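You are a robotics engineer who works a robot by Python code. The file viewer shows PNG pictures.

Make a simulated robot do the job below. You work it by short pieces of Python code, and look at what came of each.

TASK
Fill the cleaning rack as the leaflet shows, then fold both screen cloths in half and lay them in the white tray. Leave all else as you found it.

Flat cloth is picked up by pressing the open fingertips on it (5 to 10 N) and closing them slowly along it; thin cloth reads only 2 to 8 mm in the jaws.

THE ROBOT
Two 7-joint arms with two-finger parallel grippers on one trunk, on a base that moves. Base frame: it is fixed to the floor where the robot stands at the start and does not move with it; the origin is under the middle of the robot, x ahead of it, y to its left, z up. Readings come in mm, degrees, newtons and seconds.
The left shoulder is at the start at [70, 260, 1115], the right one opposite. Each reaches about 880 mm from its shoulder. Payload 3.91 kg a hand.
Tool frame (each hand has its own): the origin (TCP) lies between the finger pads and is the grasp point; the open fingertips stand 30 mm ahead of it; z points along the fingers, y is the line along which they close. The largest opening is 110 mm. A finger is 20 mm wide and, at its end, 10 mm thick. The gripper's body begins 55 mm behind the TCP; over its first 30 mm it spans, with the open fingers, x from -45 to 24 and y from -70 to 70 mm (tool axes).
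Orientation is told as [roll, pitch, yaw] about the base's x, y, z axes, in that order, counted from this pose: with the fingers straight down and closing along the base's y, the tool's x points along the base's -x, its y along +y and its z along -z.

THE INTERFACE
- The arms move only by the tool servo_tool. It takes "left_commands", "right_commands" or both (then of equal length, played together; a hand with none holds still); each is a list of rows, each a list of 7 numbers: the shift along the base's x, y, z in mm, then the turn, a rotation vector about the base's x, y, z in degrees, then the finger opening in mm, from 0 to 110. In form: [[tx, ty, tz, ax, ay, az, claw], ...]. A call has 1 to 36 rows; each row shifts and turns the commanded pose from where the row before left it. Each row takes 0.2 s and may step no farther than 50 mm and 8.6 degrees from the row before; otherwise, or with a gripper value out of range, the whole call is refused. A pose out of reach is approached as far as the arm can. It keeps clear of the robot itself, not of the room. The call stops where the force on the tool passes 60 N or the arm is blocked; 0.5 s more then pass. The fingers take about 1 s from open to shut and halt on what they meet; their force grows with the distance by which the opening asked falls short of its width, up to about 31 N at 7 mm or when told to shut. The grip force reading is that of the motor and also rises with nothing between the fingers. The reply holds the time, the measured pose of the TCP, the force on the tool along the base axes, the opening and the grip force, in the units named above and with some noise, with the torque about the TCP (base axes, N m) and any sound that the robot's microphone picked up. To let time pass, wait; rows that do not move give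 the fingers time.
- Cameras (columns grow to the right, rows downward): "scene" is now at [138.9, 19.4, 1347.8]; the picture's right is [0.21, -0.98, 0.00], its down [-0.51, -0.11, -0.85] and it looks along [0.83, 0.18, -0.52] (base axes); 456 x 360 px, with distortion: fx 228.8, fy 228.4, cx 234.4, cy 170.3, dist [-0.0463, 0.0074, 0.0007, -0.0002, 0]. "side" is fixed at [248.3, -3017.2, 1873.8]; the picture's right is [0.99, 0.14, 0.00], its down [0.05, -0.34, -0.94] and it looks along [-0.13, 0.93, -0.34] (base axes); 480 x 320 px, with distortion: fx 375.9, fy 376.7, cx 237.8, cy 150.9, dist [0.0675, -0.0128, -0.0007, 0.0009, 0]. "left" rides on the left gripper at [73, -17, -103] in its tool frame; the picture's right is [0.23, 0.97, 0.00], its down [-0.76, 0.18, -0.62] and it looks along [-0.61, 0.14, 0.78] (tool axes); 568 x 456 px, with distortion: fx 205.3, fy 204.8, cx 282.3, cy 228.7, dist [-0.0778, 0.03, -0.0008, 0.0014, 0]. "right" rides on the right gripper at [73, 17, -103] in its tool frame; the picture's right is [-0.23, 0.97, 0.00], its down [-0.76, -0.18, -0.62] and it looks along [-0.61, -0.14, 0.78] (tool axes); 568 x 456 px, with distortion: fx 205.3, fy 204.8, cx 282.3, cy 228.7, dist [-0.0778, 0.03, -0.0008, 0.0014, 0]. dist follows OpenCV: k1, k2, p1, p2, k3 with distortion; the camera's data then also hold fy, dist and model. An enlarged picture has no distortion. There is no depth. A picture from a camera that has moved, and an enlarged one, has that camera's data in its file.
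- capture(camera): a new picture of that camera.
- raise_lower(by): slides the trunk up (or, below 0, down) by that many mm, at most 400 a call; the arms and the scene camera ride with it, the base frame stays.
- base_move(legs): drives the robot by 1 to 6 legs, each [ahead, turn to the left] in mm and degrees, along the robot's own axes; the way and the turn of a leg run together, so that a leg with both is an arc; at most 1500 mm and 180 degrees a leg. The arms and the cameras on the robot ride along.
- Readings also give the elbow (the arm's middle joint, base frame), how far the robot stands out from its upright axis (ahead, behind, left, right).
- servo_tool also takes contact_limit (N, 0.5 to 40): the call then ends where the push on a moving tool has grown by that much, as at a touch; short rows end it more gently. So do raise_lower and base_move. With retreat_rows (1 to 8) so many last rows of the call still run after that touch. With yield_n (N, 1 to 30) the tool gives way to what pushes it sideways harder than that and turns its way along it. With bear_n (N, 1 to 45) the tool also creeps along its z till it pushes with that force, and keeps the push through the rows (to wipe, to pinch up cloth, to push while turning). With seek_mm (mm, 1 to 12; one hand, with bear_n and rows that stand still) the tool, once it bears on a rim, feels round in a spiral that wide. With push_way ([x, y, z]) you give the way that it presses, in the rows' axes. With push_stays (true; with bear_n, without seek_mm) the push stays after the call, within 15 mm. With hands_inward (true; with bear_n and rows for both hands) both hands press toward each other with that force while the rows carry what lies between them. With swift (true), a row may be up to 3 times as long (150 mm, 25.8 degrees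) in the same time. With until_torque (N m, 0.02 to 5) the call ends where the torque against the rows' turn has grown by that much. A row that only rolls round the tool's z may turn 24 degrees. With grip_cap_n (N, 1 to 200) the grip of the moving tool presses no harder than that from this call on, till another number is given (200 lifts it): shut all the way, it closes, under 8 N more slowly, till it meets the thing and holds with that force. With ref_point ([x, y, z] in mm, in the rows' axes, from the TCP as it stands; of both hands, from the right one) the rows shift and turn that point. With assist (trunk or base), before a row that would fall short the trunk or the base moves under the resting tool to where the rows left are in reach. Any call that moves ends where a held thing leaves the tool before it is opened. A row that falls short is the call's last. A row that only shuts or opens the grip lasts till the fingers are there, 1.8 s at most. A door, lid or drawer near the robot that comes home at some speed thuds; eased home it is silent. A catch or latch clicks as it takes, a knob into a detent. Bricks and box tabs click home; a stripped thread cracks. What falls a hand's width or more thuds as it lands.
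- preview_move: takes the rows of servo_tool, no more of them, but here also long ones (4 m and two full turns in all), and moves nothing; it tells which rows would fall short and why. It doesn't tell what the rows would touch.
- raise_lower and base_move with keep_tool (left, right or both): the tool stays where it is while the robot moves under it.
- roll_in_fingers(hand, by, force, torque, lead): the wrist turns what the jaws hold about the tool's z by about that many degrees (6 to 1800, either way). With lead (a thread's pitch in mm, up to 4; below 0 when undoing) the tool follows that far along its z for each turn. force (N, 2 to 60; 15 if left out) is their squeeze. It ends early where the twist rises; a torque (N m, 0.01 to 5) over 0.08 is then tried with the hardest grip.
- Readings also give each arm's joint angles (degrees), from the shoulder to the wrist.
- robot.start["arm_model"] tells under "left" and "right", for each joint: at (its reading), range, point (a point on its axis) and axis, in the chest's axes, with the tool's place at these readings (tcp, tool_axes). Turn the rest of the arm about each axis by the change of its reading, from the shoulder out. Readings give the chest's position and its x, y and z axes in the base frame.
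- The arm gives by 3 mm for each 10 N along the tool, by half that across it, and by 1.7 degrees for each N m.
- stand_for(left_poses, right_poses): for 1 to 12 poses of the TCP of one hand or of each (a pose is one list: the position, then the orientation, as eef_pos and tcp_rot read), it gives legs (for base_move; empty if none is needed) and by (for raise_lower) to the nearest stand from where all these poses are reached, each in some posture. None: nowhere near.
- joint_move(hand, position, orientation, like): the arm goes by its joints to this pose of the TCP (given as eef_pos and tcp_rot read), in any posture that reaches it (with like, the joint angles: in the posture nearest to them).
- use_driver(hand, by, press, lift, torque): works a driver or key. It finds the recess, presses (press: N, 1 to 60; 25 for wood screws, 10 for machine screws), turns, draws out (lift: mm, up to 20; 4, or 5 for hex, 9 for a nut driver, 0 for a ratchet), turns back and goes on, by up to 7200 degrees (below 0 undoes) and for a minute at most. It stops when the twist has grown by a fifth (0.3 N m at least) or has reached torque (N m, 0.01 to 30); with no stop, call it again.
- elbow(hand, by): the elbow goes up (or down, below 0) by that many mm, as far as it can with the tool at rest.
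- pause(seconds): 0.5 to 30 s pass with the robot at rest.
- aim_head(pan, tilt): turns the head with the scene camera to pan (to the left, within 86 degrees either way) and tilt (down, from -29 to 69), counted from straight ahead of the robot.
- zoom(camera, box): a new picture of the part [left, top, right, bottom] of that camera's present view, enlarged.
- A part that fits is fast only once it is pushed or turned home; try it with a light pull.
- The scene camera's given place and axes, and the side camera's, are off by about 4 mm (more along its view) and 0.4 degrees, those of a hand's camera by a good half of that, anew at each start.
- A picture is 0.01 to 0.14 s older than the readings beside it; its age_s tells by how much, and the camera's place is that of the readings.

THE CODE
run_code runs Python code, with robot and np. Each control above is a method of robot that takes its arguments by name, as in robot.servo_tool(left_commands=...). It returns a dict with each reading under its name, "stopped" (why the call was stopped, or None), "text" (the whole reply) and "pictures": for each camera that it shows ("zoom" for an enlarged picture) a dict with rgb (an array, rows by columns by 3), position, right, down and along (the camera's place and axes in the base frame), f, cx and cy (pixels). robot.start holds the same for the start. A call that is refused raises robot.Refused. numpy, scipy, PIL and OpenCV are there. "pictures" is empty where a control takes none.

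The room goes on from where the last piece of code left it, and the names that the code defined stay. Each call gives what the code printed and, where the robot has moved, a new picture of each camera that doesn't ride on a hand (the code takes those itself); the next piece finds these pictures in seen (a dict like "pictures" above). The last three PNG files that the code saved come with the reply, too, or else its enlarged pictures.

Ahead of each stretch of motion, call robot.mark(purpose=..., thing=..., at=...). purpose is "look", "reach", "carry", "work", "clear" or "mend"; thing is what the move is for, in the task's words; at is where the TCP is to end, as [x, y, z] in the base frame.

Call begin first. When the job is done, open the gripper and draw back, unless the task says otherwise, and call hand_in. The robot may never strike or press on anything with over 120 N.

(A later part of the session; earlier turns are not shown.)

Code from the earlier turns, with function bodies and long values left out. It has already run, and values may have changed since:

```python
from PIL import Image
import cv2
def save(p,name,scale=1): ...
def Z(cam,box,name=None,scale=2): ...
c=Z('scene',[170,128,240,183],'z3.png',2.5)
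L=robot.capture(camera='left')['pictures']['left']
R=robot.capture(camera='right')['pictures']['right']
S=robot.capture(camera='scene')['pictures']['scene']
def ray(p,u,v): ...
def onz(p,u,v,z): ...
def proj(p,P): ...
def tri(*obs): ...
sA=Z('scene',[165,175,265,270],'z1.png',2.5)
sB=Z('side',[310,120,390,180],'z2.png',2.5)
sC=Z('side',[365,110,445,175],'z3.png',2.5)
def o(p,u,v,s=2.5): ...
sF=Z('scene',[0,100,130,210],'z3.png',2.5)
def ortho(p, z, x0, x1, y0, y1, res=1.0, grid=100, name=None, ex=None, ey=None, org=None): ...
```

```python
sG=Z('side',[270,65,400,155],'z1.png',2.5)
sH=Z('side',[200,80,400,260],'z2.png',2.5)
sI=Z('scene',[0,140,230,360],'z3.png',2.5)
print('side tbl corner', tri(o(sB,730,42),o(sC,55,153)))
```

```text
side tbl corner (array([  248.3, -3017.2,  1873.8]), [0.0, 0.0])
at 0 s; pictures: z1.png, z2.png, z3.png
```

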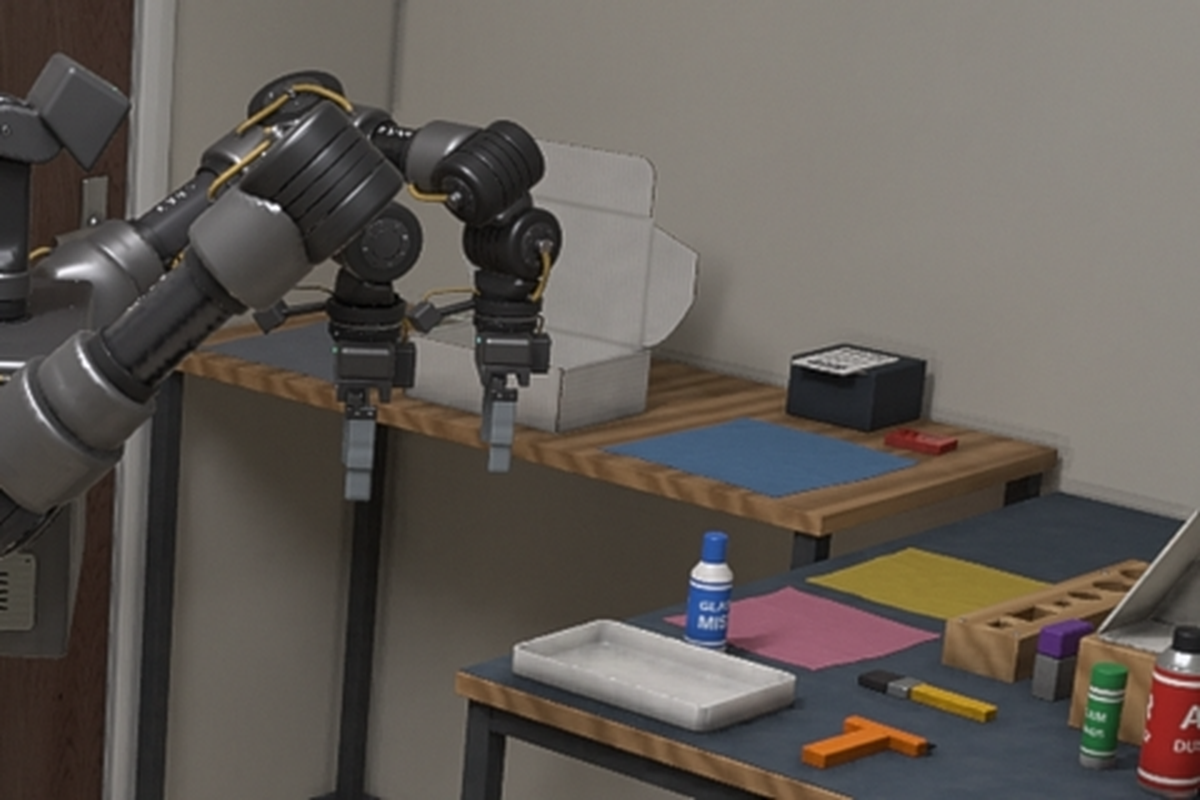

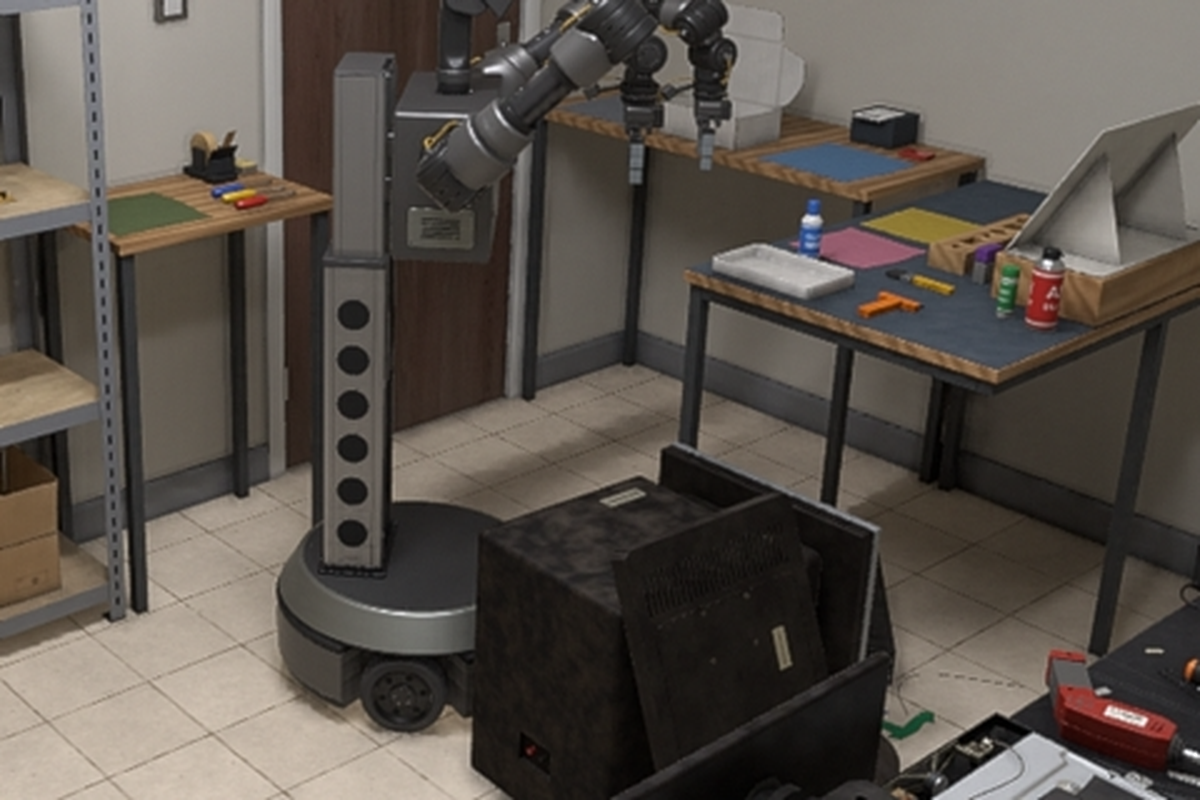

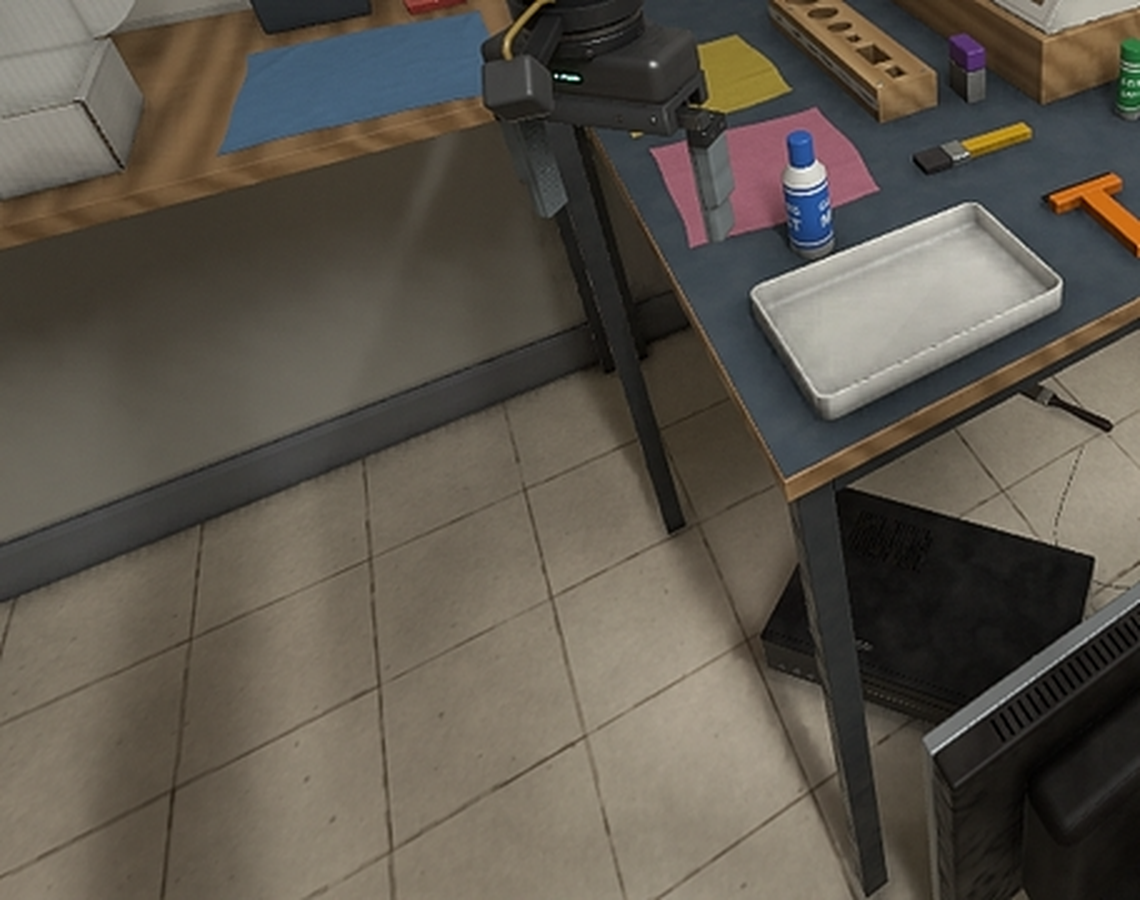

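```python
TH=np.radians(-43.7); EX=np.array([np.cos(TH),np.sin(TH),0]); EY=np.array([-np.sin(TH),np.cos(TH),0]); EZ=np.array([0,0,1.]); ORG=np.array([510.,252,0])
def toT(P): P=np.array(P,float)-ORG; return np.array([P@EX,P@EY,P[2]])
def fromT(p): return ORG+EX*p[0]+EY*p[1]+EZ*p[2]
for n,ob in dict(bl_near=[o(sF,372,644),o(sG,606,450)],bl_far=[o(sF,436,439),o(sG,745,419)],bl_far2=[o(sF,905,350),o(sG,918,462)],boxbot=[o(sF,184,670),o(sG,556,433)],boxtop=[o(sF,95,532),o(sG,560,368)]).items():
    P,e=tri(*ob); print(n,P,toT(P),e)
print('side corner',toT(onz(sG,821/2.5,518/2.5,890)))
print('side edge',toT(onz(sF,0/2.5,772/2.5,890)),toT(onz(sF,900/2.5,541/2.5,890)))
print('leg side',toT(onz(sI,672/2.5,533/2.5,0)),'leg main',toT(onz(sI,870/2.5,898/2.5,0)),'box floor',toT(onz(sI,767/2.5,668/2.5,0)))
print('box floor L',toT(onz(L,590/2,350/2,0)),toT(onz(L,600/2,293/2,40)))
print('wall',toT(onz(sI,0/2.5,598/2.5,0)),toT(onz(sI,590/2.5,372/2.5,0)))
print('table edge',toT(onz(sI,787/2.5,483/2.5,785)),toT(onz(sI,597/2.5,137/2.5,785)),toT(onz(sI,1139/2.5,303/2.5,785)))
print('robot',toT([0,0,0]))
print('monitor',toT(onz(R,657/2,207/2,0)),toT(onz(R,563/2,200/2,0)))
print('door leg',toT(onz(sH,528/2.5,398/2.5,0)),toT(onz(sH,400/2.5,430/2.5,0)),toT(onz(sH,243/2.5,497/2.5,0)),toT(onz(sH,140/2.5,612/2.5,0)),toT(onz(sH,330/2.5,195/2.5,850)))
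print('chest bottom', proj(sH,[[0,-150,900],[0,-150,1114],[130,-150,900]])*2.5)
ortho(S,785,-700,800,-300,1200,1.5,100,'z1.png',EX,EY,ORG);
```

```text
bl_near [728.8 988.3 835.7] [-350.5  683.5  835.7] [9.4, 9.4]
bl_far [ 914.2 1150.6  841.8] [-328.6  928.9  841.8] [6.1, 6.1]
bl_far2 [1082.5  946.2  847.5] [-65.7 897.4 847.5] [6.1, 6.1]
boxbot [ 675.2 1036.2  844.9] [-422.3  681.1  844.9] [6.5, 6.5]
boxtop [ 674.3 1037.6  924.8] [-424.   681.5  924.8] [6.2, 6.2]
side corner [ 83.1 491.6 890. ]
side edge [-445.5  513.5  890. ] [-107.4  513.3  890. ]
leg side [-47.7 605.4   0. ] leg main [ 4.  -3.7  0. ] box floor [  1.7 314.8   0. ]
box floor L [124.8 476.    0. ] [ 13.8 337.9  40. ]
wall [-947.3 1080.9    0. ] [ -76.9 1046.6    0. ]
table edge [ -0.7  -1.9 785. ] [ -0.5 565.8 785. ] [341.1  -5.3 785. ]
robot [-194.6 -534.5    0. ]
monitor [ 63.6 -88.3   0. ] [ 174.3 -305.3    0. ]
door leg [-1045.7   656.5    -0. ] [-1102.7   223.7     0. ] [-1034.9  -352.4     0. ] [-715.8 -858.7    0. ] [-720.  -325.6  850. ]
chest bottom [[409.3 274.2]
 [411.4 159. ]
 [481.6 277.5]]
at 0 s; pictures: z1.png
```

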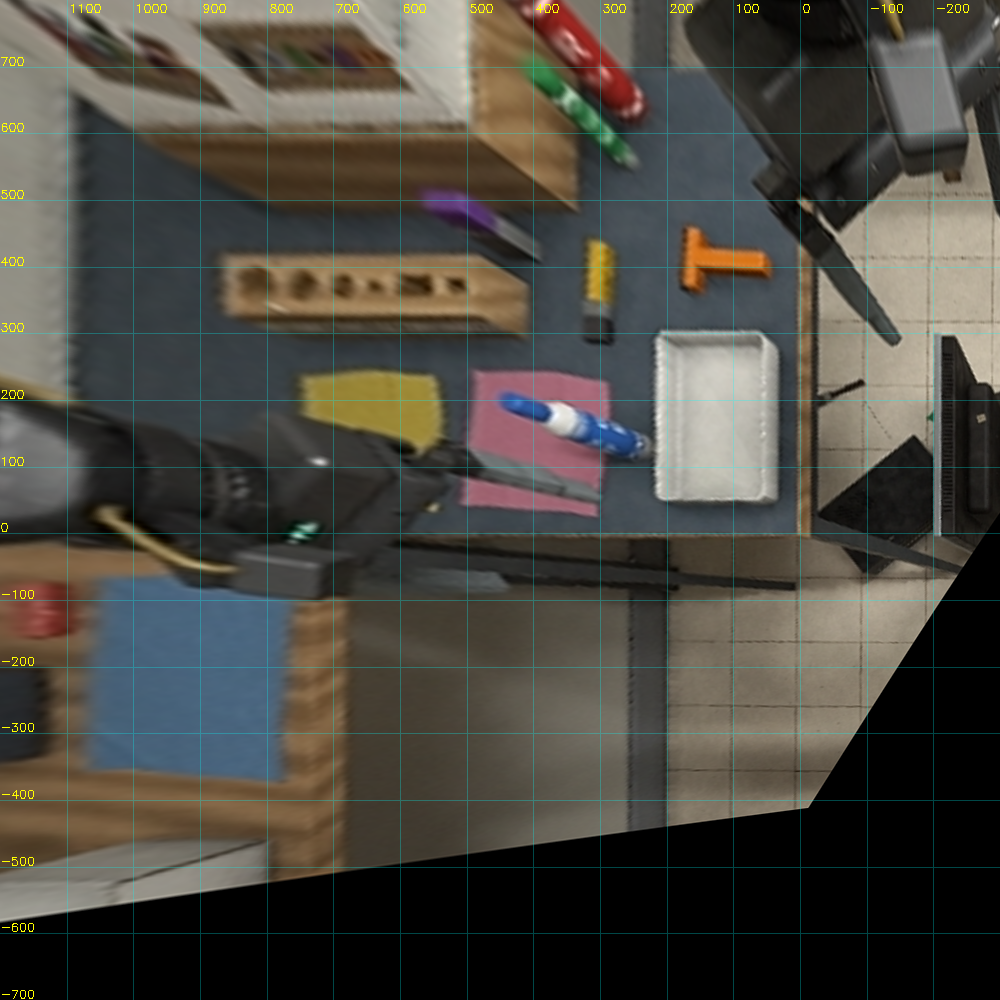

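```python
from scipy.spatial.transform import Rotation as Rot
from scipy.optimize import least_squares
AM=robot.start['arm_model']
def rotm(ax,a):
    x,y,z=ax; c_,s_=np.cos(a),np.sin(a); C=1-c_
    return np.array([[c_+x*x*C,x*y*C-z*s_,x*z*C+y*s_],[y*x*C+z*s_,c_+y*y*C,y*z*C-x*s_],[z*x*C-y*s_,z*y*C+x*s_,c_+z*z*C]])
ARM={}
for h in ('left','right'):
    m=AM[h]; ax=np.array(m['axis']); ax/=np.linalg.norm(ax,axis=1)[:,None]
    ARM[h]=dict(at=np.array(m['at']),rng=np.array(m['range']),pt=np.array(m['point']),ax=ax,tcp=np.array(m['tcp']),R=np.array(m['tool_axes']).T)
def fk(h,q,full=False):
    m=ARM[h]; Rr=np.eye(3); t=np.zeros(3); pts=[];axs=[]
    for i in range(7):
        pts.append(Rr@m['pt'][i]+t); axs.append(Rr@m['ax'][i])
        Ri=rotm(m['ax'][i],np.radians(q[i]-m['at'][i])); ti=m['pt'][i]-Ri@m['pt'][i]
        t=Rr@ti+t; Rr=Rr@Ri
    P=Rr@m['tcp']+t; Rt=Rr@m['R']
    return (P,Rt,np.array(pts),np.array(axs)) if full else (P,Rt)
def ik(h,P,Rt,q0,it=60,margin=2,center=0.0):
    m=ARM[h]; lo=m['rng'][:,0]+margin; hi=m['rng'][:,1]-margin; q=np.clip(np.array(q0,float),lo,hi)
    for k in range(it):
        p,Rc,pts,axs=fk(h,q,True)
        e=np.r_[(P-p)/200.,Rot.from_matrix(Rt@Rc.T).as_rotvec()]
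        if np.linalg.norm(e)<1e-3 and k>0: break
        J=np.vstack([np.cross(axs,p-pts).T/200.,axs.T])
        act=np.ones(7,bool)
        for _ in range(3):
            Ja=J*act; dq=np.degrees(Ja.T@np.linalg.solve(Ja@Ja.T+2e-3*np.eye(6),e))
            bad=((q<=lo+1e-6)&(dq<0))|((q>=hi-1e-6)&(dq>0))
            if not (bad&act).any(): break
            act&=~bad
        s=np.abs(dq).max()
        if s>15: dq*=15/s
        q=np.clip(q+dq,lo,hi)
    p,Rc=fk(h,q)
    return q,np.linalg.norm(P-p),np.degrees(np.linalg.norm(Rot.from_matrix(Rt@Rc.T).as_rotvec()))
for h in ('left','right'):
    for q4 in (2,10,20,30,45,60):
        q=ARM[h]['at'].copy(); q[3]=q4; P,Rt,pts,axs=fk(h,q,True); print(h,q4,np.linalg.norm(pts[5]-pts[1]), np.linalg.norm(pts[5]-P))
    P,Rt,pts,axs=fk(h,np.zeros(7),True); print(P,Rt,pts,axs,sep='\n')
```

```text
left 2 624.8362626228027 190.0
left 10 626.9909208006515 190.0
left 20 625.6594637808777 189.99999999999997
left 30 619.8691834259455 190.0
left 45 602.9498608037983 190.00000000000003
left 60 576.4772259276903 190.00000000000003
[  70.   260.1 -878. ]
[[-1.  0.  0.]
 [ 0.  1.  0.]
 [-0.  0. -1.]]
[[  69.8  187.7    0.1]
 [  69.8  260.     0.1]
 [  69.8  260.  -113.4]
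 [ 100.9  260.1 -378.3]
 [  70.   260.1 -610.5]
 [  70.   260.1 -688. ]
 [  70.   260.1 -743. ]]
[[ 0. -1. -0.]
 [ 1. -0.  0.]
 [-0. -0.  1.]
 [ 0. -1. -0.]
 [ 1.  0.  0.]
 [ 0. -1. -0.]
 [-0. -0.  1.]]
right 2 640.3004616923199 190.00013157890183
right 10 642.3782935955497 190.00013157890183
right 20 640.7891120987562 190.00013157890183
right 30 634.563146253251 190.00013157890174
right 45 616.6607188503128 190.00013157890177
right 60 588.814680666799 190.00013157890174
[  69.9 -260.1 -877.8]
[[-1. -0.  0.]
 [-0.  1.  0.]
 [-0.  0. -1.]]
[[  69.8 -187.9    0.1]
 [  69.8 -260.3    0.1]
 [  69.8 -260.2 -113.4]
 [ 100.8 -260.2 -378.3]
 [  69.8 -260.1 -610.3]
 [  69.8 -260.1 -687.8]
 [  69.9 -260.1 -742.8]]
[[ 0. -1. -0.]
 [-1.  0. -0.]
 [ 0.  0. -1.]
 [-0. -1. -0.]
 [-1.  0. -0.]
 [-0. -1. -0.]
 [ 0.  0. -1.]]
at 0 s; pictures: none, as the robot has not moved
```

```python
R0=np.diag([-1.,1,-1])
def Rz(a): return rotm([0,0,1],np.radians(a))
def Ry(a): return rotm([0,1,0],np.radians(a))
def Rx(a): return rotm([1,0,0],np.radians(a))
def RT(yaw,tilt=0,roll=0): return Rz(yaw)@Ry(-tilt)@R0@Rz(roll)   # in table frame
rng=np.random.default_rng(0)
def solveT(h,stand,P,Rt,n=8,cz=1114):
    Xr,Yr,psi=stand; Rb=Rz(psi); p=Rb.T@(np.array(P,float)-[Xr,Yr,cz]); Rr=Rb.T@Rt
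    best=None
    for k in range(n):
        q0=ARM[h]['at']+rng.normal(0,25,7) if k<n//2 else rng.uniform(ARM[h]['rng'][:,0],ARM[h]['rng'][:,1])
        q0[6]=rng.uniform(-150,150)
        q,e,ea=ik(h,p,Rr,q0,it=50)
        if e<2 and ea<1:
            mg=np.min(np.minimum(q-ARM[h]['rng'][:,0],ARM[h]['rng'][:,1]-q)); el=fk(h,q,True)[2][3][2]+cz
            sc=min(mg,20)+min(el-950,150)/10
            if best is None or sc>best[0]: best=(sc,q,mg,el)
    return best
poses=dict(air_g=((629,240,900),RT(5,40)),air_p=((335,690,905),RT(45,40)),air_up=((335,690,990),RT(45,40)),
 blue_g=((130,235,880),RT(45,30)),blue_p=((335,630,885),RT(70,30)),
 green_g=((552,248,860),RT(20,35)),green_p=((335,580,865),RT(70,35)),
 brush_g=((335,300,813),RT(0,45,180)),brush_p=((335,540,900),RT(0,45)),
 felt_g=((415,410,840),RT(90,30)),felt_p=((335,495,845),RT(90,30)),
 blade_g=((408,120,813),RT(-90,45,180)),blade_p=((335,447,890),RT(0,45)),
 y1=((135,745,815),RT(90)),y2=((135,550,815),RT(90)),p1=((135,310,815),RT(90)),t1=((170,120,820),RT(90)))
import time
for h,st in [('right',(-305,270,45)),('right',(-305,270,30)),('left',(-305,270,-45)),('left',(-305,270,-30))]:
    print(h,st)
    for k,(P,Rt) in poses.items():
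        b=solveT(h,st,P,Rt); print('  ',k,None if b is None else (b[1].round(),round(b[2]),round(b[3])))
```

```text
right (-305, 270, 45)
   air_g (array([ 104.,   60., -118.,   67.,  -50.,  -16.,  135.]), 29, 1152)
   air_p (array([ 100.,   16., -109.,   73.,  -55.,  -20.,  146.]), 26, 1166)
   air_up (array([ 110.,   15., -112.,   73.,  -59.,  -11.,  149.]), 23, 1228)
   blue_g None
   blue_p (array([ 93.,  29., -96.,  77., -59.,  -8., 112.]), 25, 1131)
   green_g (array([ 101.,   70., -113.,   85.,  -50.,  -18.,  127.]), 34, 1132)
   green_p (array([  93.,   39., -101.,   92.,  -49.,  -14.,  115.]), 35, 1124)
   brush_g (array([ 105.,   33., -145.,  128.,  -82.,  -47.,   57.]), 2, 1176)
   brush_p (array([ 113.,    7., -138.,   93.,  -73.,  -15., -141.]), 9, 1243)
   felt_g (array([ 104.,   57., -123.,   88.,  -38.,   14.,   82.]), 24, 1151)
   felt_p (array([  98.,   49., -112.,   97.,  -43.,    2.,   94.]), 35, 1141)
   blade_g (array([104.,   6., 143.,  93.,  -8.,  34., 109.]), 4, 1182)
   blade_p (array([ 114.,   18., -137.,  112.,  -78.,  -24., -133.]), 6, 1243)
   y1 None
   y2 (array([  99.,   14., -112.,   99.,  -69.,    6.,  129.]), 15, 1160)
   p1 (array([ 117.,   33., -145.,  142.,  -47.,  -13.,  137.]), 2, 1241)
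   t1 None
right (-305, 270, 30)
   air_g (array([  97.,   31., -116.,   43.,  -48.,   -6.,  132.]), 31, 1140)
   air_p (array([ 93.,  -9., -99.,  41., -53., -15., 124.]), 14, 1127)
   air_up (array([ 98., -10., -87.,  37., -62., -17., 117.]), 13, 1167)
   blue_g None
   blue_p (array([  99.,    1., -115.,   54.,  -45.,   12.,  113.]), 24, 1158)
   green_g (array([ 103.,   40., -129.,   71.,  -39.,   -5.,  135.]), 18, 1166)
   green_p (array([  97.,   13., -112.,   73.,  -40.,   -1.,  113.]), 35, 1147)
   brush_g (array([ 103.,   19., -136.,  113.,  -74.,  -42.,   39.]), 10, 1176)
   brush_p (array([ 107.,  -10., -128.,   70.,  -72.,  -13., -159.]), 12, 1201)
   felt_g (array([  98.,   31., -120.,   70.,  -37.,   23.,   80.]), 27, 1145)
   felt_p (array([  94.,   25., -107.,   78.,  -46.,    9.,   87.]), 38, 1128)
   blade_g (array([100., -10., 143.,  78.,  -3.,  47., 113.]), 4, 1156)
   blade_p (array([ 114.,   -2., -137.,   95.,  -66.,  -18., -145.]), 10, 1244)
   y1 None
   y2 (array([ 105.,  -10., -125.,   82.,  -55.,   20.,  123.]), 13, 1193)
   p1 (array([  97.,   28., -108.,  129.,  -75.,   -4.,  129.]), 9, 1145)
   t1 (array([-50., 141.,  10., 139., -33., -11., 102.]), 5, 1284)
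left (-305, 270, -45)
   air_g (array([  98.,   49., -108.,   56.,  -60.,  -22.,  144.]), 24, 1140)
   air_p (array([ -23.,  137.,  -69.,  124.,   -4.,  -29., -161.]), 10, 1348)
   air_up (array([  99.,   32.,   72.,  123.,   80.,  -23., -154.]), 4, 1173)
   blue_g None
   blue_p (array([ -37.,  144.,  -53.,  120.,  -13.,   -6., -124.]), 3, 1335)
   green_g (array([ 88.,  50., -92.,  67., -81., -34., 170.]), 2, 1106)
   green_p None
   brush_g (array([105., -11., 145., 133.,   2., -55.,  54.]), 2, 1184)
   brush_p (array([168.,  49., 106., 138.,  32., -42., 131.]), 2, 1333)
   felt_g (array([ 94.,  -1., 105.,  93.,  51.,  23., -53.]), 22, 1134)
   felt_p (array([112.,   9., 127., 116.,  16.,  11., -79.]), 20, 1238)
   blade_g (array([  83.,   64., -103.,   90.,  -27.,   12., -106.]), 44, 1084)
   blade_p (array([-21., 130., -39., 142.,  -9., -56., 165.]), 2, 1319)
   y1 (array([  80.,  142., -101.,  115.,  -72.,   -0., -162.]), 5, 1156)
   y2 None
   p1 None
   t1 (array([ 101.,   34., -113.,  121.,  -71.,   -1.,  -49.]), 13, 1163)
left (-305, 270, -30)
   air_g (array([ 85.,  18., -63.,  17., -48., -40.,  98.]), 15, 1098)
   air_p (array([ 141.,   31.,  141.,  121.,  -14.,  -25., -149.]), 6, 1344)
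   air_up (array([   1.,  115.,   -9.,  120.,  -82.,  -21., -164.]), 2, 1271)
   blue_g (array([ 123.,   -6., -133.,  130.,  -64.,   10.,  -74.]), 14, 1302)
   blue_p (array([ 91.,  -3.,  91., 112.,  59.,  -4., -98.]), 20, 1123)
   green_g (array([  98.,  -14.,  123.,   58.,   29.,   20., -101.]), 9, 1147)
   green_p (array([ 71., -11.,  70., 112.,  76.,  -9., -84.]), 8, 1004)
   brush_g (array([ 103.,   29., -135.,  120.,  -76.,  -48.,   37.]), 8, 1167)
   brush_p (array([ 88.,  91., -90., 134., -73., -44., 156.]), 10, 1114)
   felt_g (array([ 106.,   25., -145.,   69.,  -79.,   19., -115.]), 2, 1184)
   felt_p (array([113.,  -7., 137., 106.,  13.,  22., -72.]), 10, 1239)
   blade_g (array([  95.,   34., -131.,   75.,   -7.,   22.,  -92.]), 16, 1125)
   blade_p (array([ 123.,   61., -141.,  135.,  -71.,  -48., -170.]), 2, 1205)
   y1 (array([  85.,  119.,  -96.,  119.,  -80.,   -3., -150.]), 4, 1125)
   y2 None
   p1 (array([  92.,   41., -102.,  139.,  -81.,   -7.,  -52.]), 3, 1120)
   t1 (array([ 101.,   13., -114.,  105.,  -67.,    5.,  -60.]), 17, 1176)
at 0 s; pictures: none, as the robot has not moved
```

```python
poses.update(blue_g0=((130,235,880),RT(70,0)),blue_g1=((130,235,880),RT(70,20)),blue_g2=((130,235,880),RT(0,30)),blue_p2=((335,630,885),RT(40,30)),
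 air_g2=((629,240,900),RT(15,25)),yf=((225,640,815),RT(0)),yn=((45,640,815),RT(0)),pn=((45,400,815),RT(0)),y1b=((135,745,815),RT(-90)),y2b=((135,550,815),RT(-90)),p1b=((135,310,815),RT(-90)),t1b=((170,120,820),RT(-90)))
sts=[('right',(-305,270,25)),('right',(-305,270,15)),('left',(-305,270,25)),('left',(-305,270,15)),('left',(-305,270,0))]
print(sts)
for k,(P,Rt) in poses.items():
    out=[]
    for h,st in sts:
        b=solveT(h,st,P,Rt); out.append('   --    ' if b is None else '%3d/%4d '%(b[2],b[3]))
    print('%9s'%k,*out)
```

```text
[('right', (-305, 270, 25)), ('right', (-305, 270, 15)), ('left', (-305, 270, 25)), ('left', (-305, 270, 15)), ('left', (-305, 270, 0))]
    air_g  24/1124     --        --        --        --    
    air_p   2/1107     --       9/ 958    3/1239    6/1245 
   air_up   2/1053     --       8/1198    2/ 996    4/1294 
   blue_g    --        --        --        --        --    
   blue_p  13/1157     --       2/1016    5/1162    7/1212 
  green_g  24/1151   11/1142     --        --        --    
  green_p  29/1120   10/1108    2/1075    3/1139    2/1219 
  brush_g  12/1175   13/1144    2/ 971    8/1094   23/1124 
  brush_p   6/1189    2/1056    2/ 874   21/1211   20/1168 
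   felt_g  25/1094   22/1102     --        --        --    
   felt_p  27/1155   21/1123     --       2/1082    2/1156 
  blade_g   6/1142    2/ 979     --        --        --    
  blade_p   5/1249    4/1216   19/1096   18/1166   10/1123 
       y1    --        --      18/1185   20/1181   15/1243 
       y2   9/1145     --      20/1178   20/1183   21/1191 
       p1  20/1200   18/1232     --       9/1164   20/1183 
       t1   8/1213   17/1189     --        --        --    
  blue_g0   2/1330   16/1246     --        --      16/1234 
  blue_g1    --       6/1227     --        --       2/1229 
  blue_g2    --       2/1335     --        --       2/1291 
  blue_p2   9/1087     --      10/1155    4/1139    4/1251 
   air_g2    --        --        --        --        --    
       yf    --        --      18/1151   13/1149   18/1173 
       yn    --        --      20/1191   15/1182    2/1118 
       pn  18/1178   11/1202    2/1266    9/1283    8/1209 
      y1b    --        --      19/1167   17/1187   14/1163 
      y2b   7/1174     --      22/1201   21/1186   14/1165 
      p1b  17/1227   20/1225     --       9/1169   13/1157 
      t1b   8/1206   14/1219     --        --        --
at 0 s; pictures: none, as the robot has not moved
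```

```python
for n,ob in dict(lidtop=[o(sF,172,152),o(sG,652,160)],flap=[o(sF,226,258),o(sG,698,258)],hinge=[o(sF,152,406),o(sG,650,348)]).items():
    P,e=tri(*ob); print(n,toT(P),e)
print(toT(onz(sG,821/2.5,518/2.5,842)), toT(onz(sF,0/2.5,772/2.5,835)),toT(onz(sF,900/2.5,541/2.5,835)))
# base radius from right camera: outer rim
for z in (0,100,200,250): print(z,onz(R,560/2,122/2,z),onz(R,440/2,50/2,z),onz(R,690/2,40/2,z))
goal=fromT((-320,280,0)); d=goal[:2]-[-2.2,-0.4]; print(goal,np.linalg.norm(d),np.degrees(np.arctan2(d[1],d[0])))
print(robot.preview_move(left_commands=[[-30,30,200,0,0,0,110]])['text'])
```

```text
lidtop [-324.   676.2 1142.4] [52.7, 52.7]
flap [-357.4  832.8 1025.4] [30.6, 30.6]
hinge [-424.3  854.7  922.7] [7.6, 7.6]
[-13.8 639.7 842. ] [-486.1  626.2  835. ] [-107.4  626.   835. ]
0 [266.4 -59.2   0. ] [  85.8 -283.7    0. ] [195.  243.9   0. ]
100 [269.8 -59.1 100. ] [ 104.1 -265.1  100. ] [204.2 219.  100. ]
200 [273.2 -59.  200. ] [ 122.3 -246.4  200. ] [213.5 194.1 200. ]
250 [274.9 -58.9 250. ] [ 131.5 -237.1  250. ] [218.1 181.7 250. ]
[472.1 675.5   0. ] 825.7219986138356 54.94213186197106
left hand would fall short: row 1 (row 1: joint 3, 5 at its end (1 is at the shoulder); short by 31.0 mm and 0.0 degrees; another posture of the arm reaches the last pose; with assist the robot looks for a place from which the rows are in reach)
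at 0 s; pictures: scene, side
```

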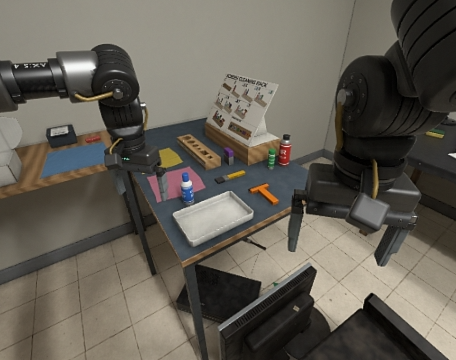

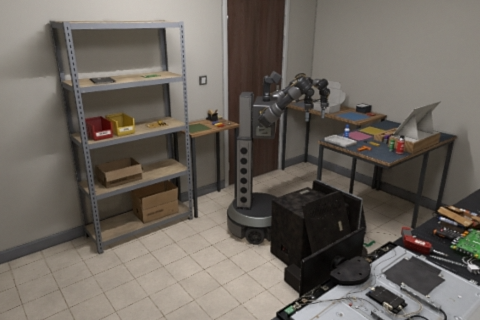

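```python
for d in ([-190,-110,80],[-160,-140,70],[-190,-110,40]):
    print(d,robot.preview_move(left_commands=[d+[0,0,0,110]])['text'])
    q,e,ea=ik('left',np.array([534,339,-87.])+d,R0,ARM['left']['at']); print(q,e,fk('left',q,True)[2][3]+[0,0,1114])
print(robot.preview_move(left_commands=[[-190,-110,80,0,0,0,110]]).keys())
```

```text
[-190, -110, 80] left hand would fall short: row 1 (row 1: joint 5, 7 at its end (1 is at the shoulder); short by 74.0 mm and 0.0 degrees; another posture of the arm reaches the last pose; with assist the robot looks for a place from which the rows are in reach)
[ 143.6   37.2 -103.8  126.4  -82.    50.3  170. ] 26.398810307329708 [ 265.4  464.6 1367.2]
[-160, -140, 70] left hand would fall short: row 1 (row 1: joint 5, 7 at its end (1 is at the shoulder); short by 71.0 mm and 0.0 degrees; another posture of the arm reaches the last pose; with assist the robot looks for a place from which the rows are in reach)
[ 138.3   31.2 -102.9  120.3  -82.    46.9  170. ] 24.453260661252184 [ 300.4  430.4 1363. ]
[-190, -110, 40] left hand would fall short: row 1 (row 1: joint 5, 7 at its end (1 is at the shoulder); short by 82.0 mm and 0.0 degrees; another posture of the arm reaches the last pose; with assist the robot looks for a place from which the rows are in reach)
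[ 135.8   39.6 -101.2  129.   -82.    45.   170. ] 33.17502439325587 [ 290.8  477.7 1333. ]
dict_keys(['stopped', 'text', 'left hand would fall short', 'pictures'])
at 0 s; pictures: scene, side
```

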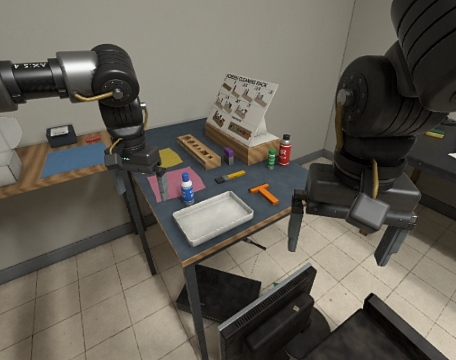

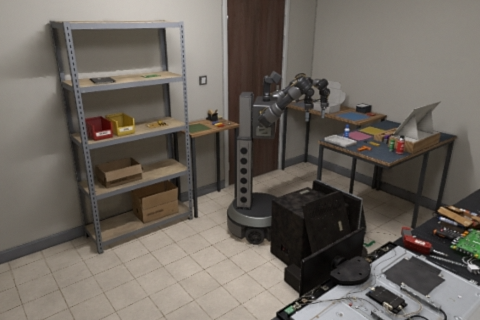

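```python
import itertools
for d in ([-130,-170,60,0,0,-60],[-150,-110,0,0,0,-60],[-150,-110,60,0,-20,-60],[-150,-140,60,0,-25,0],[-100,-200,60,0,0,-60],[-120,-200,0,0,0,-60],[0,0,220,0,-25,-30],[-170,-130,80,0,0,-60]):
    print(d,robot.preview_move(left_commands=[d+[110]])['text'])
```

```text
[-130, -170, 60, 0, 0, -60] every row is in reach
[-150, -110, 0, 0, 0, -60] every row is in reach
[-150, -110, 60, 0, -20, -60] every row is in reach
[-150, -140, 60, 0, -25, 0] left hand would fall short: row 1 (row 1: joint 5, 7 at its end (1 is at the shoulder); short by 106.0 mm and 12.0 degrees; another posture of the arm reaches the last pose; with assist the robot looks for a place from which the rows are in reach)
[-100, -200, 60, 0, 0, -60] every row is in reach
[-120, -200, 0, 0, 0, -60] every row is in reach
[0, 0, 220, 0, -25, -30] every row is in reach
[-170, -130, 80, 0, 0, -60] every row is in reach
at 0 s; pictures: scene, side
```

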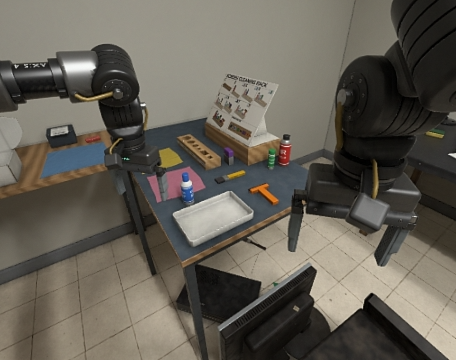

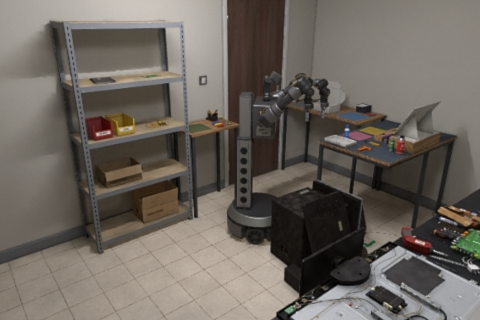

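```python
ST=dict(robot.start)
MT=np.stack([EX,EY,EZ],1)
def upd(r):
    ST.update({k:v for k,v in r.items() if k!='pictures'}); return r
def poseB(h):
    return np.array(ST[h+'_eef_pos'],float), Rot.from_euler('xyz',ST[h+'_tcp_rot'],degrees=True).as_matrix()@R0
def poseT(h):
    P,Rm=poseB(h); return toT(P),MT.T@Rm
def rows_for(P0,Rs,g0,wps,vmax=45,wmax=8.0,blend=40,ease=True,n=None):
    """wps: list of (P,R,grip) in base frame; returns rows and poses"""
    Ps=[np.array(P0,float)]+[np.array(w[0],float) for w in wps]; Rl=[Rs]+[w[1] for w in wps]; gs=[g0]+[w[2] for w in wps]
    # dense path
    dp=[];dr=[];dg=[]
    for i in range(len(wps)):
        rv=Rot.from_matrix(Rl[i+1]@Rl[i].T).as_rotvec(); d=np.linalg.norm(Ps[i+1]-Ps[i])
        m=max(2,int(max(d/2,np.degrees(np.linalg.norm(rv))/0.4)))
        for k in range(0 if i==0 else 1,m+1):
            t=k/m; dp.append(Ps[i]+(Ps[i+1]-Ps[i])*t); dr.append(Rot.from_rotvec(rv*t).as_matrix()@Rl[i]); dg.append(gs[i]+(gs[i+1]-gs[i])*t)
    dp=np.array(dp); N=len(dp); w=int(blend/2)
    if len(wps)>1 and w>0:
        cs=np.vstack([np.zeros(3),np.cumsum(dp,0)]); sp=dp.copy()
        for i in range(N):
            k=min(w,i,N-1-i); sp[i]=(cs[i+k+1]-cs[i-k])/(2*k+1)
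        dp=sp
    RR=Rot.from_matrix(np.array(dr)); da=np.degrees((RR[1:]*RR[:-1].inv()).magnitude())
    cost=np.maximum(np.linalg.norm(np.diff(dp,axis=0),axis=1)/vmax,da/wmax)+1e-6; s=np.r_[0,np.cumsum(cost)]; tot=s[-1]
    if n is None:
        n=max(1,int(np.ceil(tot+(1.0 if ease and tot>1 else 0))))
    wt=np.ones(n)
    if ease and n>=3: wt[0]=wt[-1]=0.5
    ss=np.r_[0,np.cumsum(wt)]/wt.sum()*tot
    from scipy.spatial.transform import Slerp
    ss=np.clip(ss,0,tot); Pn=np.stack([np.interp(ss,s,dp[:,k]) for k in range(3)],1); Rn=Slerp(s,RR)(ss); gn=np.interp(ss,s,dg)
    rows=[list(Pn[i+1]-Pn[i])+list(np.degrees((Rn[i+1]*Rn[i].inv()).as_rotvec()))+[float(np.clip(gn[i+1],0,110))] for i in range(n)]
    return [[round(float(x),3) for x in r] for r in rows],Pn,Rn.as_matrix()
GR={'left':110.,'right':110.}
def plan(h,wps,**k):
    P,Rm=poseB(h); w=[];g=GR[h];Rp=Rm
    for x in wps:
        Rp=Rp if x[1] is None else MT@x[1]; g=g if (len(x)<3 or x[2] is None) else x[2]
        w.append((fromT(x[0]),Rp,g))
    return rows_for(P,Rm,GR[h],w,**k)
def brief(h):
    P,Rm=poseT(h); F=MT.T@np.array(ST[h+'_force'])
    print(h,'T',P,'z',np.round(Rm[:,2],3).tolist(),'y',np.round(Rm[:,1],3).tolist(),'F',F,'gap',ST[h+'_finger_gap'],'gf',ST[h+'_finger_force'],'q',ST[h+'_joint angles'],'elb',toT(ST[h+'_elbow']),'chest z',ST['chest position'][2],'stopped',ST['stopped'])
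def run(h,rows,**kw):
    r=upd(robot.servo_tool(**{h+'_commands':rows},**kw)); GR[h]=rows[-1][6]; brief(h)
    ex=[l for l in r['text'].split('\n') if not l.startswith(('left_','right_','time_s','trunk travel','robot x','stands out','chest ','head pan'))]
    if ex: print(ex)
    return r
def prev(h,rows):
    t=robot.preview_move(**{h+'_commands':rows})['text']; print('preview',len(rows),'rows:',t); return t.startswith('every row')
def baseT():
    x,y,hd=ST['robot x, y, heading']; p=toT([x,y,0]); return p[0],p[1],hd-np.degrees(TH)
P,Rm=poseB('left')
rows,_,_=rows_for(P,Rm,110,[(P+[-170,-130,80],Rz(-60)@Rm,110)])
robot.mark(purpose='clear',thing='left hand, out of the way of the box lid for the drive',at=list(P+[-170,-130,80]))
run('left',rows)
robot.mark(purpose='reach',thing='cleaning rack (drive to the table)',at=list(fromT((51,391,1108))))
r=upd(robot.base_move(legs=[[0,106-43.6],[688,0]])); print(r['text']); print(baseT())
```

```text
left T [ -75.4 -131.  1108.8] z [-0.001, 0.002, -1.0] y [0.284, 0.959, 0.002] F [-0.1  0.2  0.7] gap 109.9 gf 0.0 q [147.9, 32.9, -109.6, 130.0, -68.4, 45.1, 127.4] elb [-316.4  -39.4 1393. ] chest z 1113.7 stopped None
["left joints allow a turn about the tool's z of: [300.0, -40.0]"]
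time_s: 9.0
left_eef_pos: [307.3, 1026.3, 1108.6]
left_tcp_rot: [0.2, 0.1, 2.3]
left_force: [0.3, -0.1, -0.2]
left_ft_torque: [0.02, -0.01, 0.0]
left_finger_gap: 109.9
left_finger_force: 0.1
left_joint angles: [147.8, 32.9, -109.5, 130.0, -68.4, 45.1, 127.6]
left_elbow: [52.7, 1041.9, 1392.0]
right_eef_pos: [565.2, 907.0, 1107.9]
right_tcp_rot: [0.1, -0.1, 62.1]
right_force: [0.0, 0.9, -0.2]
right_ft_torque: [0.01, -0.04, 0.01]
right_finger_gap: 110.0
right_finger_force: 0.2
right_joint angles: [137.4, 14.3, -96.2, 117.2, -71.5, 43.1, -162.3]
right_elbow: [760.2, 743.5, 1388.1]
trunk travel left (down, up): [-625.0, 315.0]
robot x, y, heading: [322.9, 603.0, 62.2]
stands out: [430.0, 284.0, 514.0, 387.0]
chest position: [323.0, 608.3, 1114.7]
chest axes: [[0.4684, 0.8835, 0.0006], [-0.8835, 0.4684, -0.0001], [-0.0004, -0.0005, 1.0]]
head pan, tilt: [12.2, 31.6]
(np.float64(-377.7668792876575), np.float64(124.49736910177818), np.float64(105.9))
at 9 s; pictures: scene, side
```

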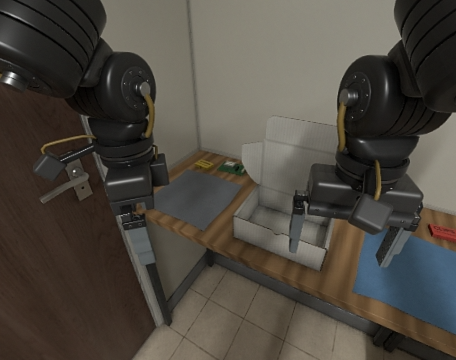

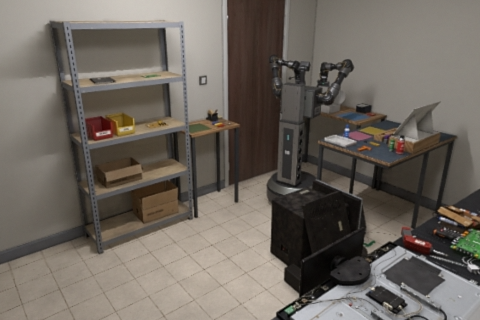

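```python
r=upd(robot.base_move(legs=[[172,-78]])); print(r['stopped'],baseT())
robot.mark(purpose='look',thing='cleaning rack and the things for it',at=list(ST['right_eef_pos']))
r=upd(robot.aim_head(pan=-17,tilt=47)); print(r['text'])
S=robot.capture(camera='scene')['pictures']['scene']; save(S,'s.png',2.5)
L=robot.capture(camera='left')['pictures']['left']; R=robot.capture(camera='right')['pictures']['right']
save(L,'l.png',2);save(R,'r.png',2); print(toT(S['position']))
```

```text
None (np.float64(-320.2509646935609), np.float64(277.8054888097851), np.float64(27.400000000000002))
time_s: 14.2
left_eef_pos: [879.0, 767.0, 1108.0]
left_tcp_rot: [0.0, 0.1, -76.4]
left_force: [0.1, -0.2, -0.5]
left_ft_torque: [-0.02, 0.0, -0.03]
left_finger_gap: 109.9
left_finger_force: 0.0
left_joint angles: [147.7, 32.8, -109.4, 130.1, -68.3, 45.1, 127.8]
left_elbow: [839.5, 1019.1, 1388.0]
right_eef_pos: [811.5, 489.9, 1109.3]
right_tcp_rot: [0.1, 0.0, -16.4]
right_force: [-0.4, 0.6, 0.5]
right_ft_torque: [-0.01, -0.01, -0.01]
right_finger_gap: 110.0
right_finger_force: 0.1
right_joint angles: [137.4, 14.2, -96.1, 117.2, -71.5, 43.1, -162.2]
right_elbow: [690.1, 269.4, 1389.4]
trunk travel left (down, up): [-625.0, 315.0]
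robot x, y, heading: [470.4, 674.1, -16.3]
stands out: [431.0, 284.0, 514.0, 387.0]
chest position: [470.6, 670.1, 1115.0]
chest axes: [[0.9587, -0.2844, -0.0002], [0.2844, 0.9587, 0.0], [0.0002, 0.0, 1.0]]
head pan, tilt: [-17.0, 47.1]
[-194.7  311.7 1324.2]
at 14 s; pictures: scene, side, s.png, l.png, r.png
```

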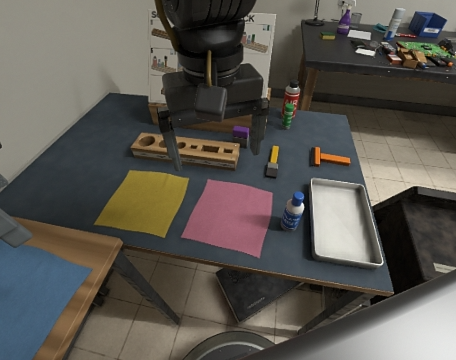

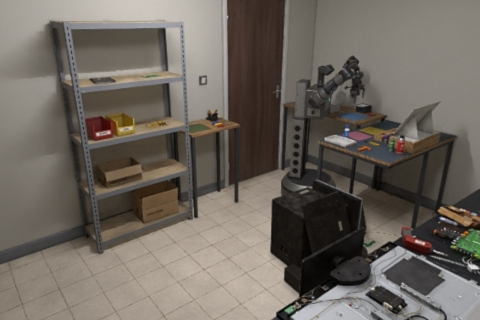

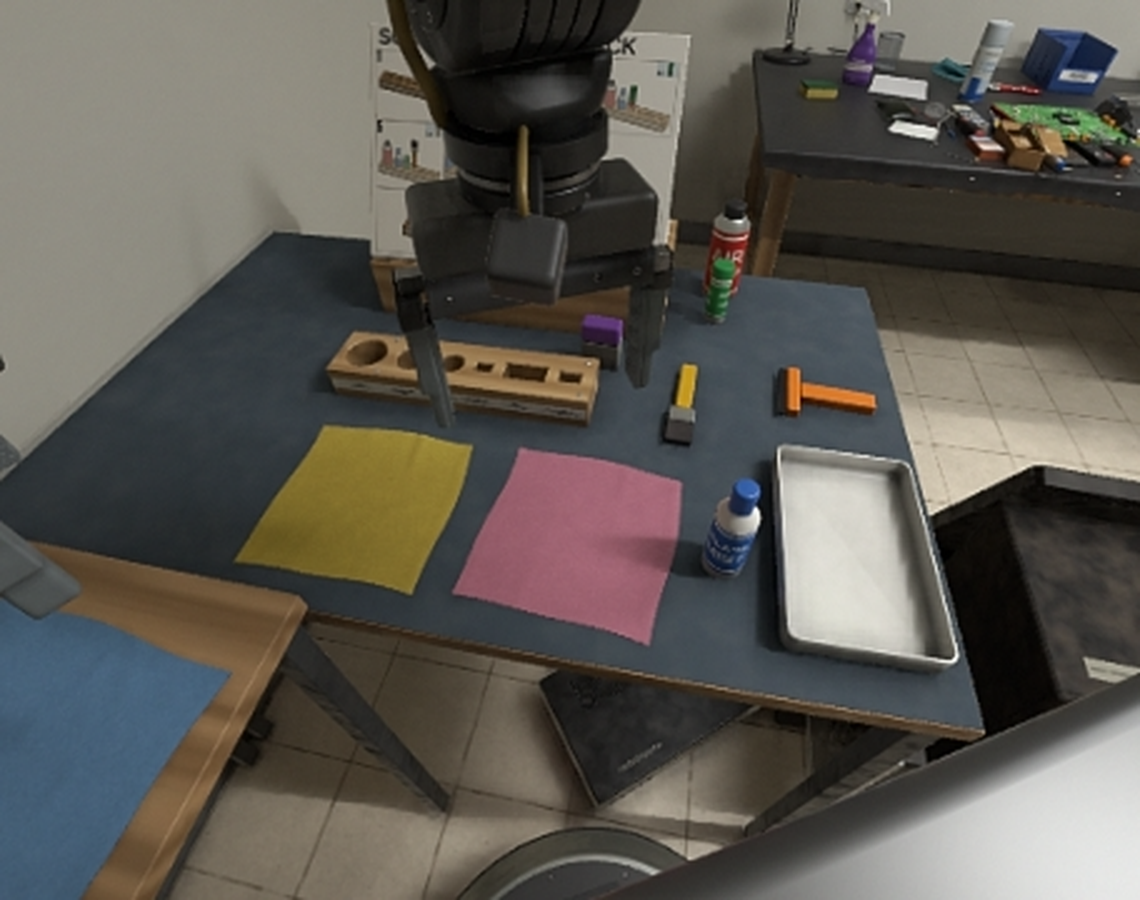

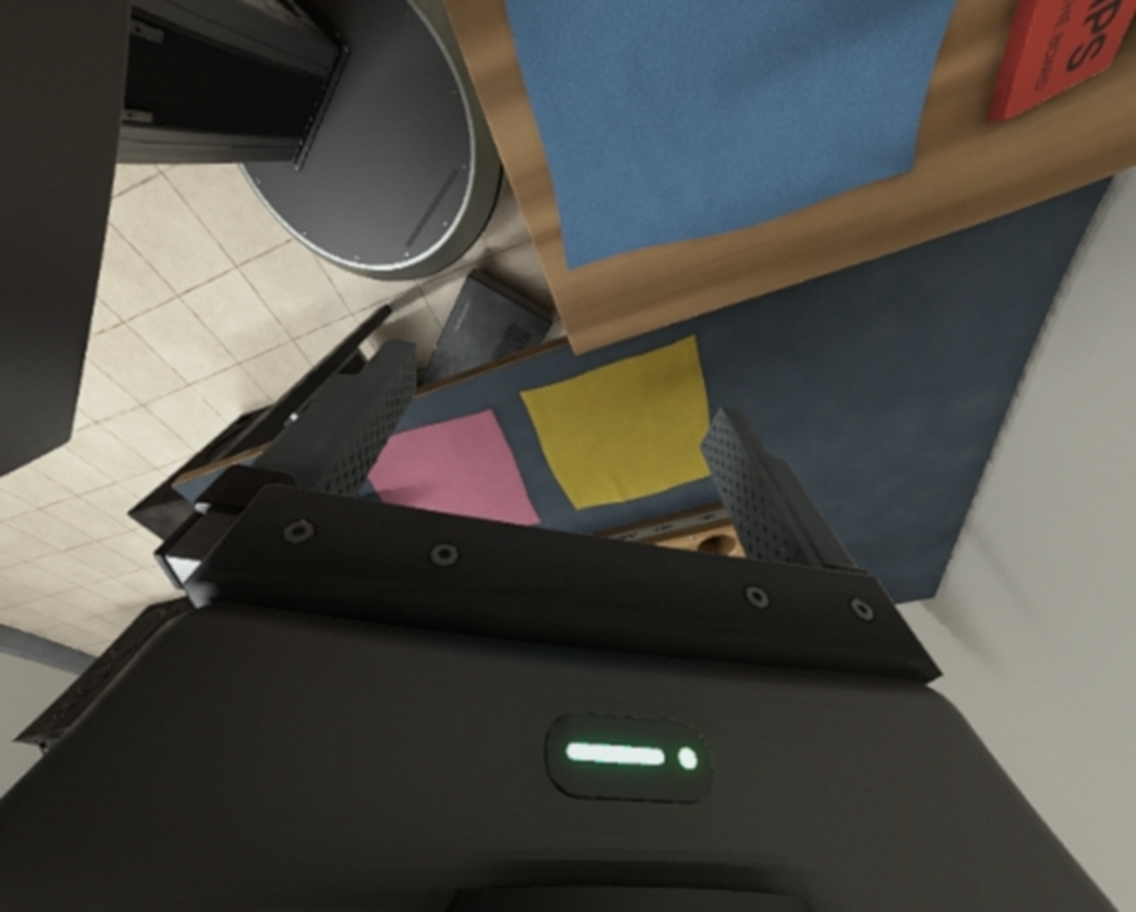

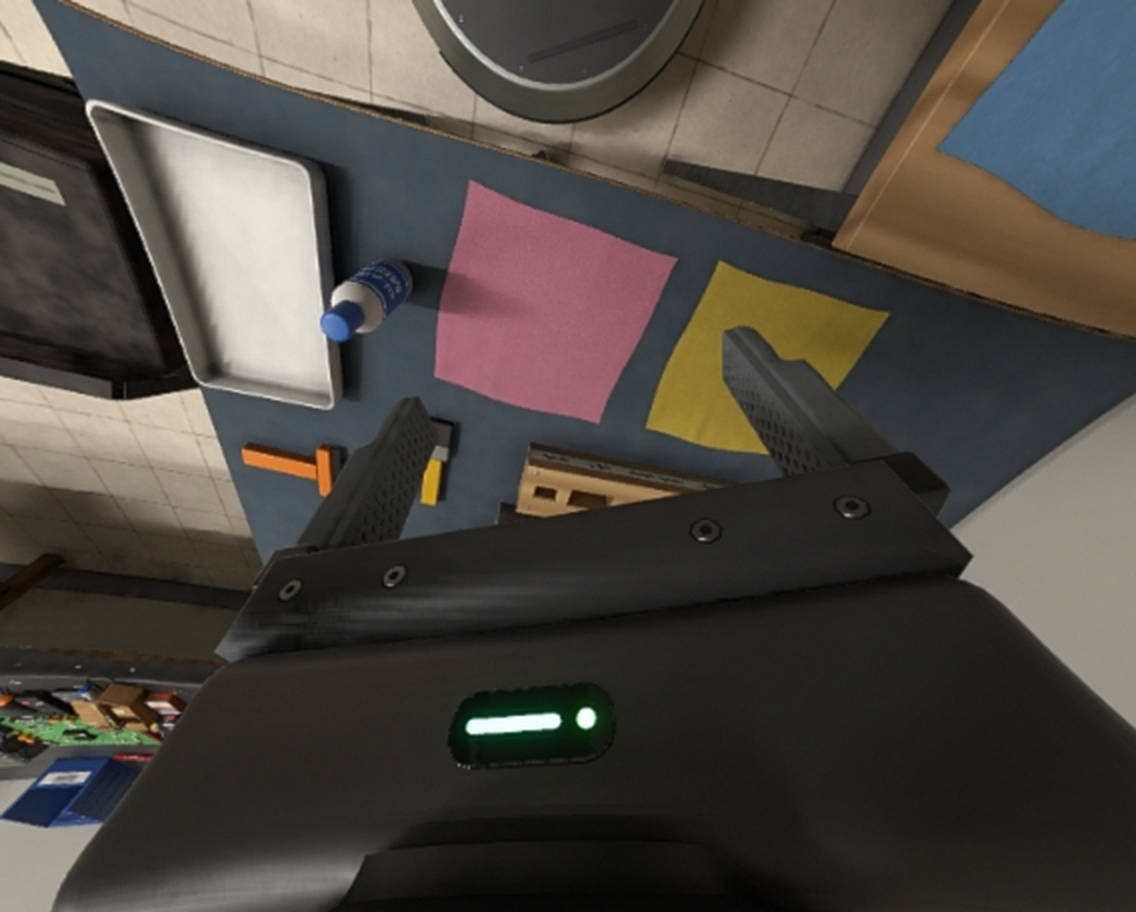

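```python
tA=Z('scene',[185,105,261,175],'z1.png',2.5)
tB=Z('scene',[255,75,325,135],'z2.png',2.5)
tC=Z('scene',[258,130,358,200],'z3.png',2.5)
tD=Z('scene',[122,115,198,180]); tE=Z('scene',[85,160,285,265]); tF=Z('scene',[270,170,400,300])
rA=Z('right',[200,75,460,260]); rB=Z('right',[30,30,240,260]); rC=Z('right',[110,195,310,270]); lA=Z('left',[170,150,390,290])
```

```text
at 14 s; pictures: z1.png, z2.png, z3.png
```

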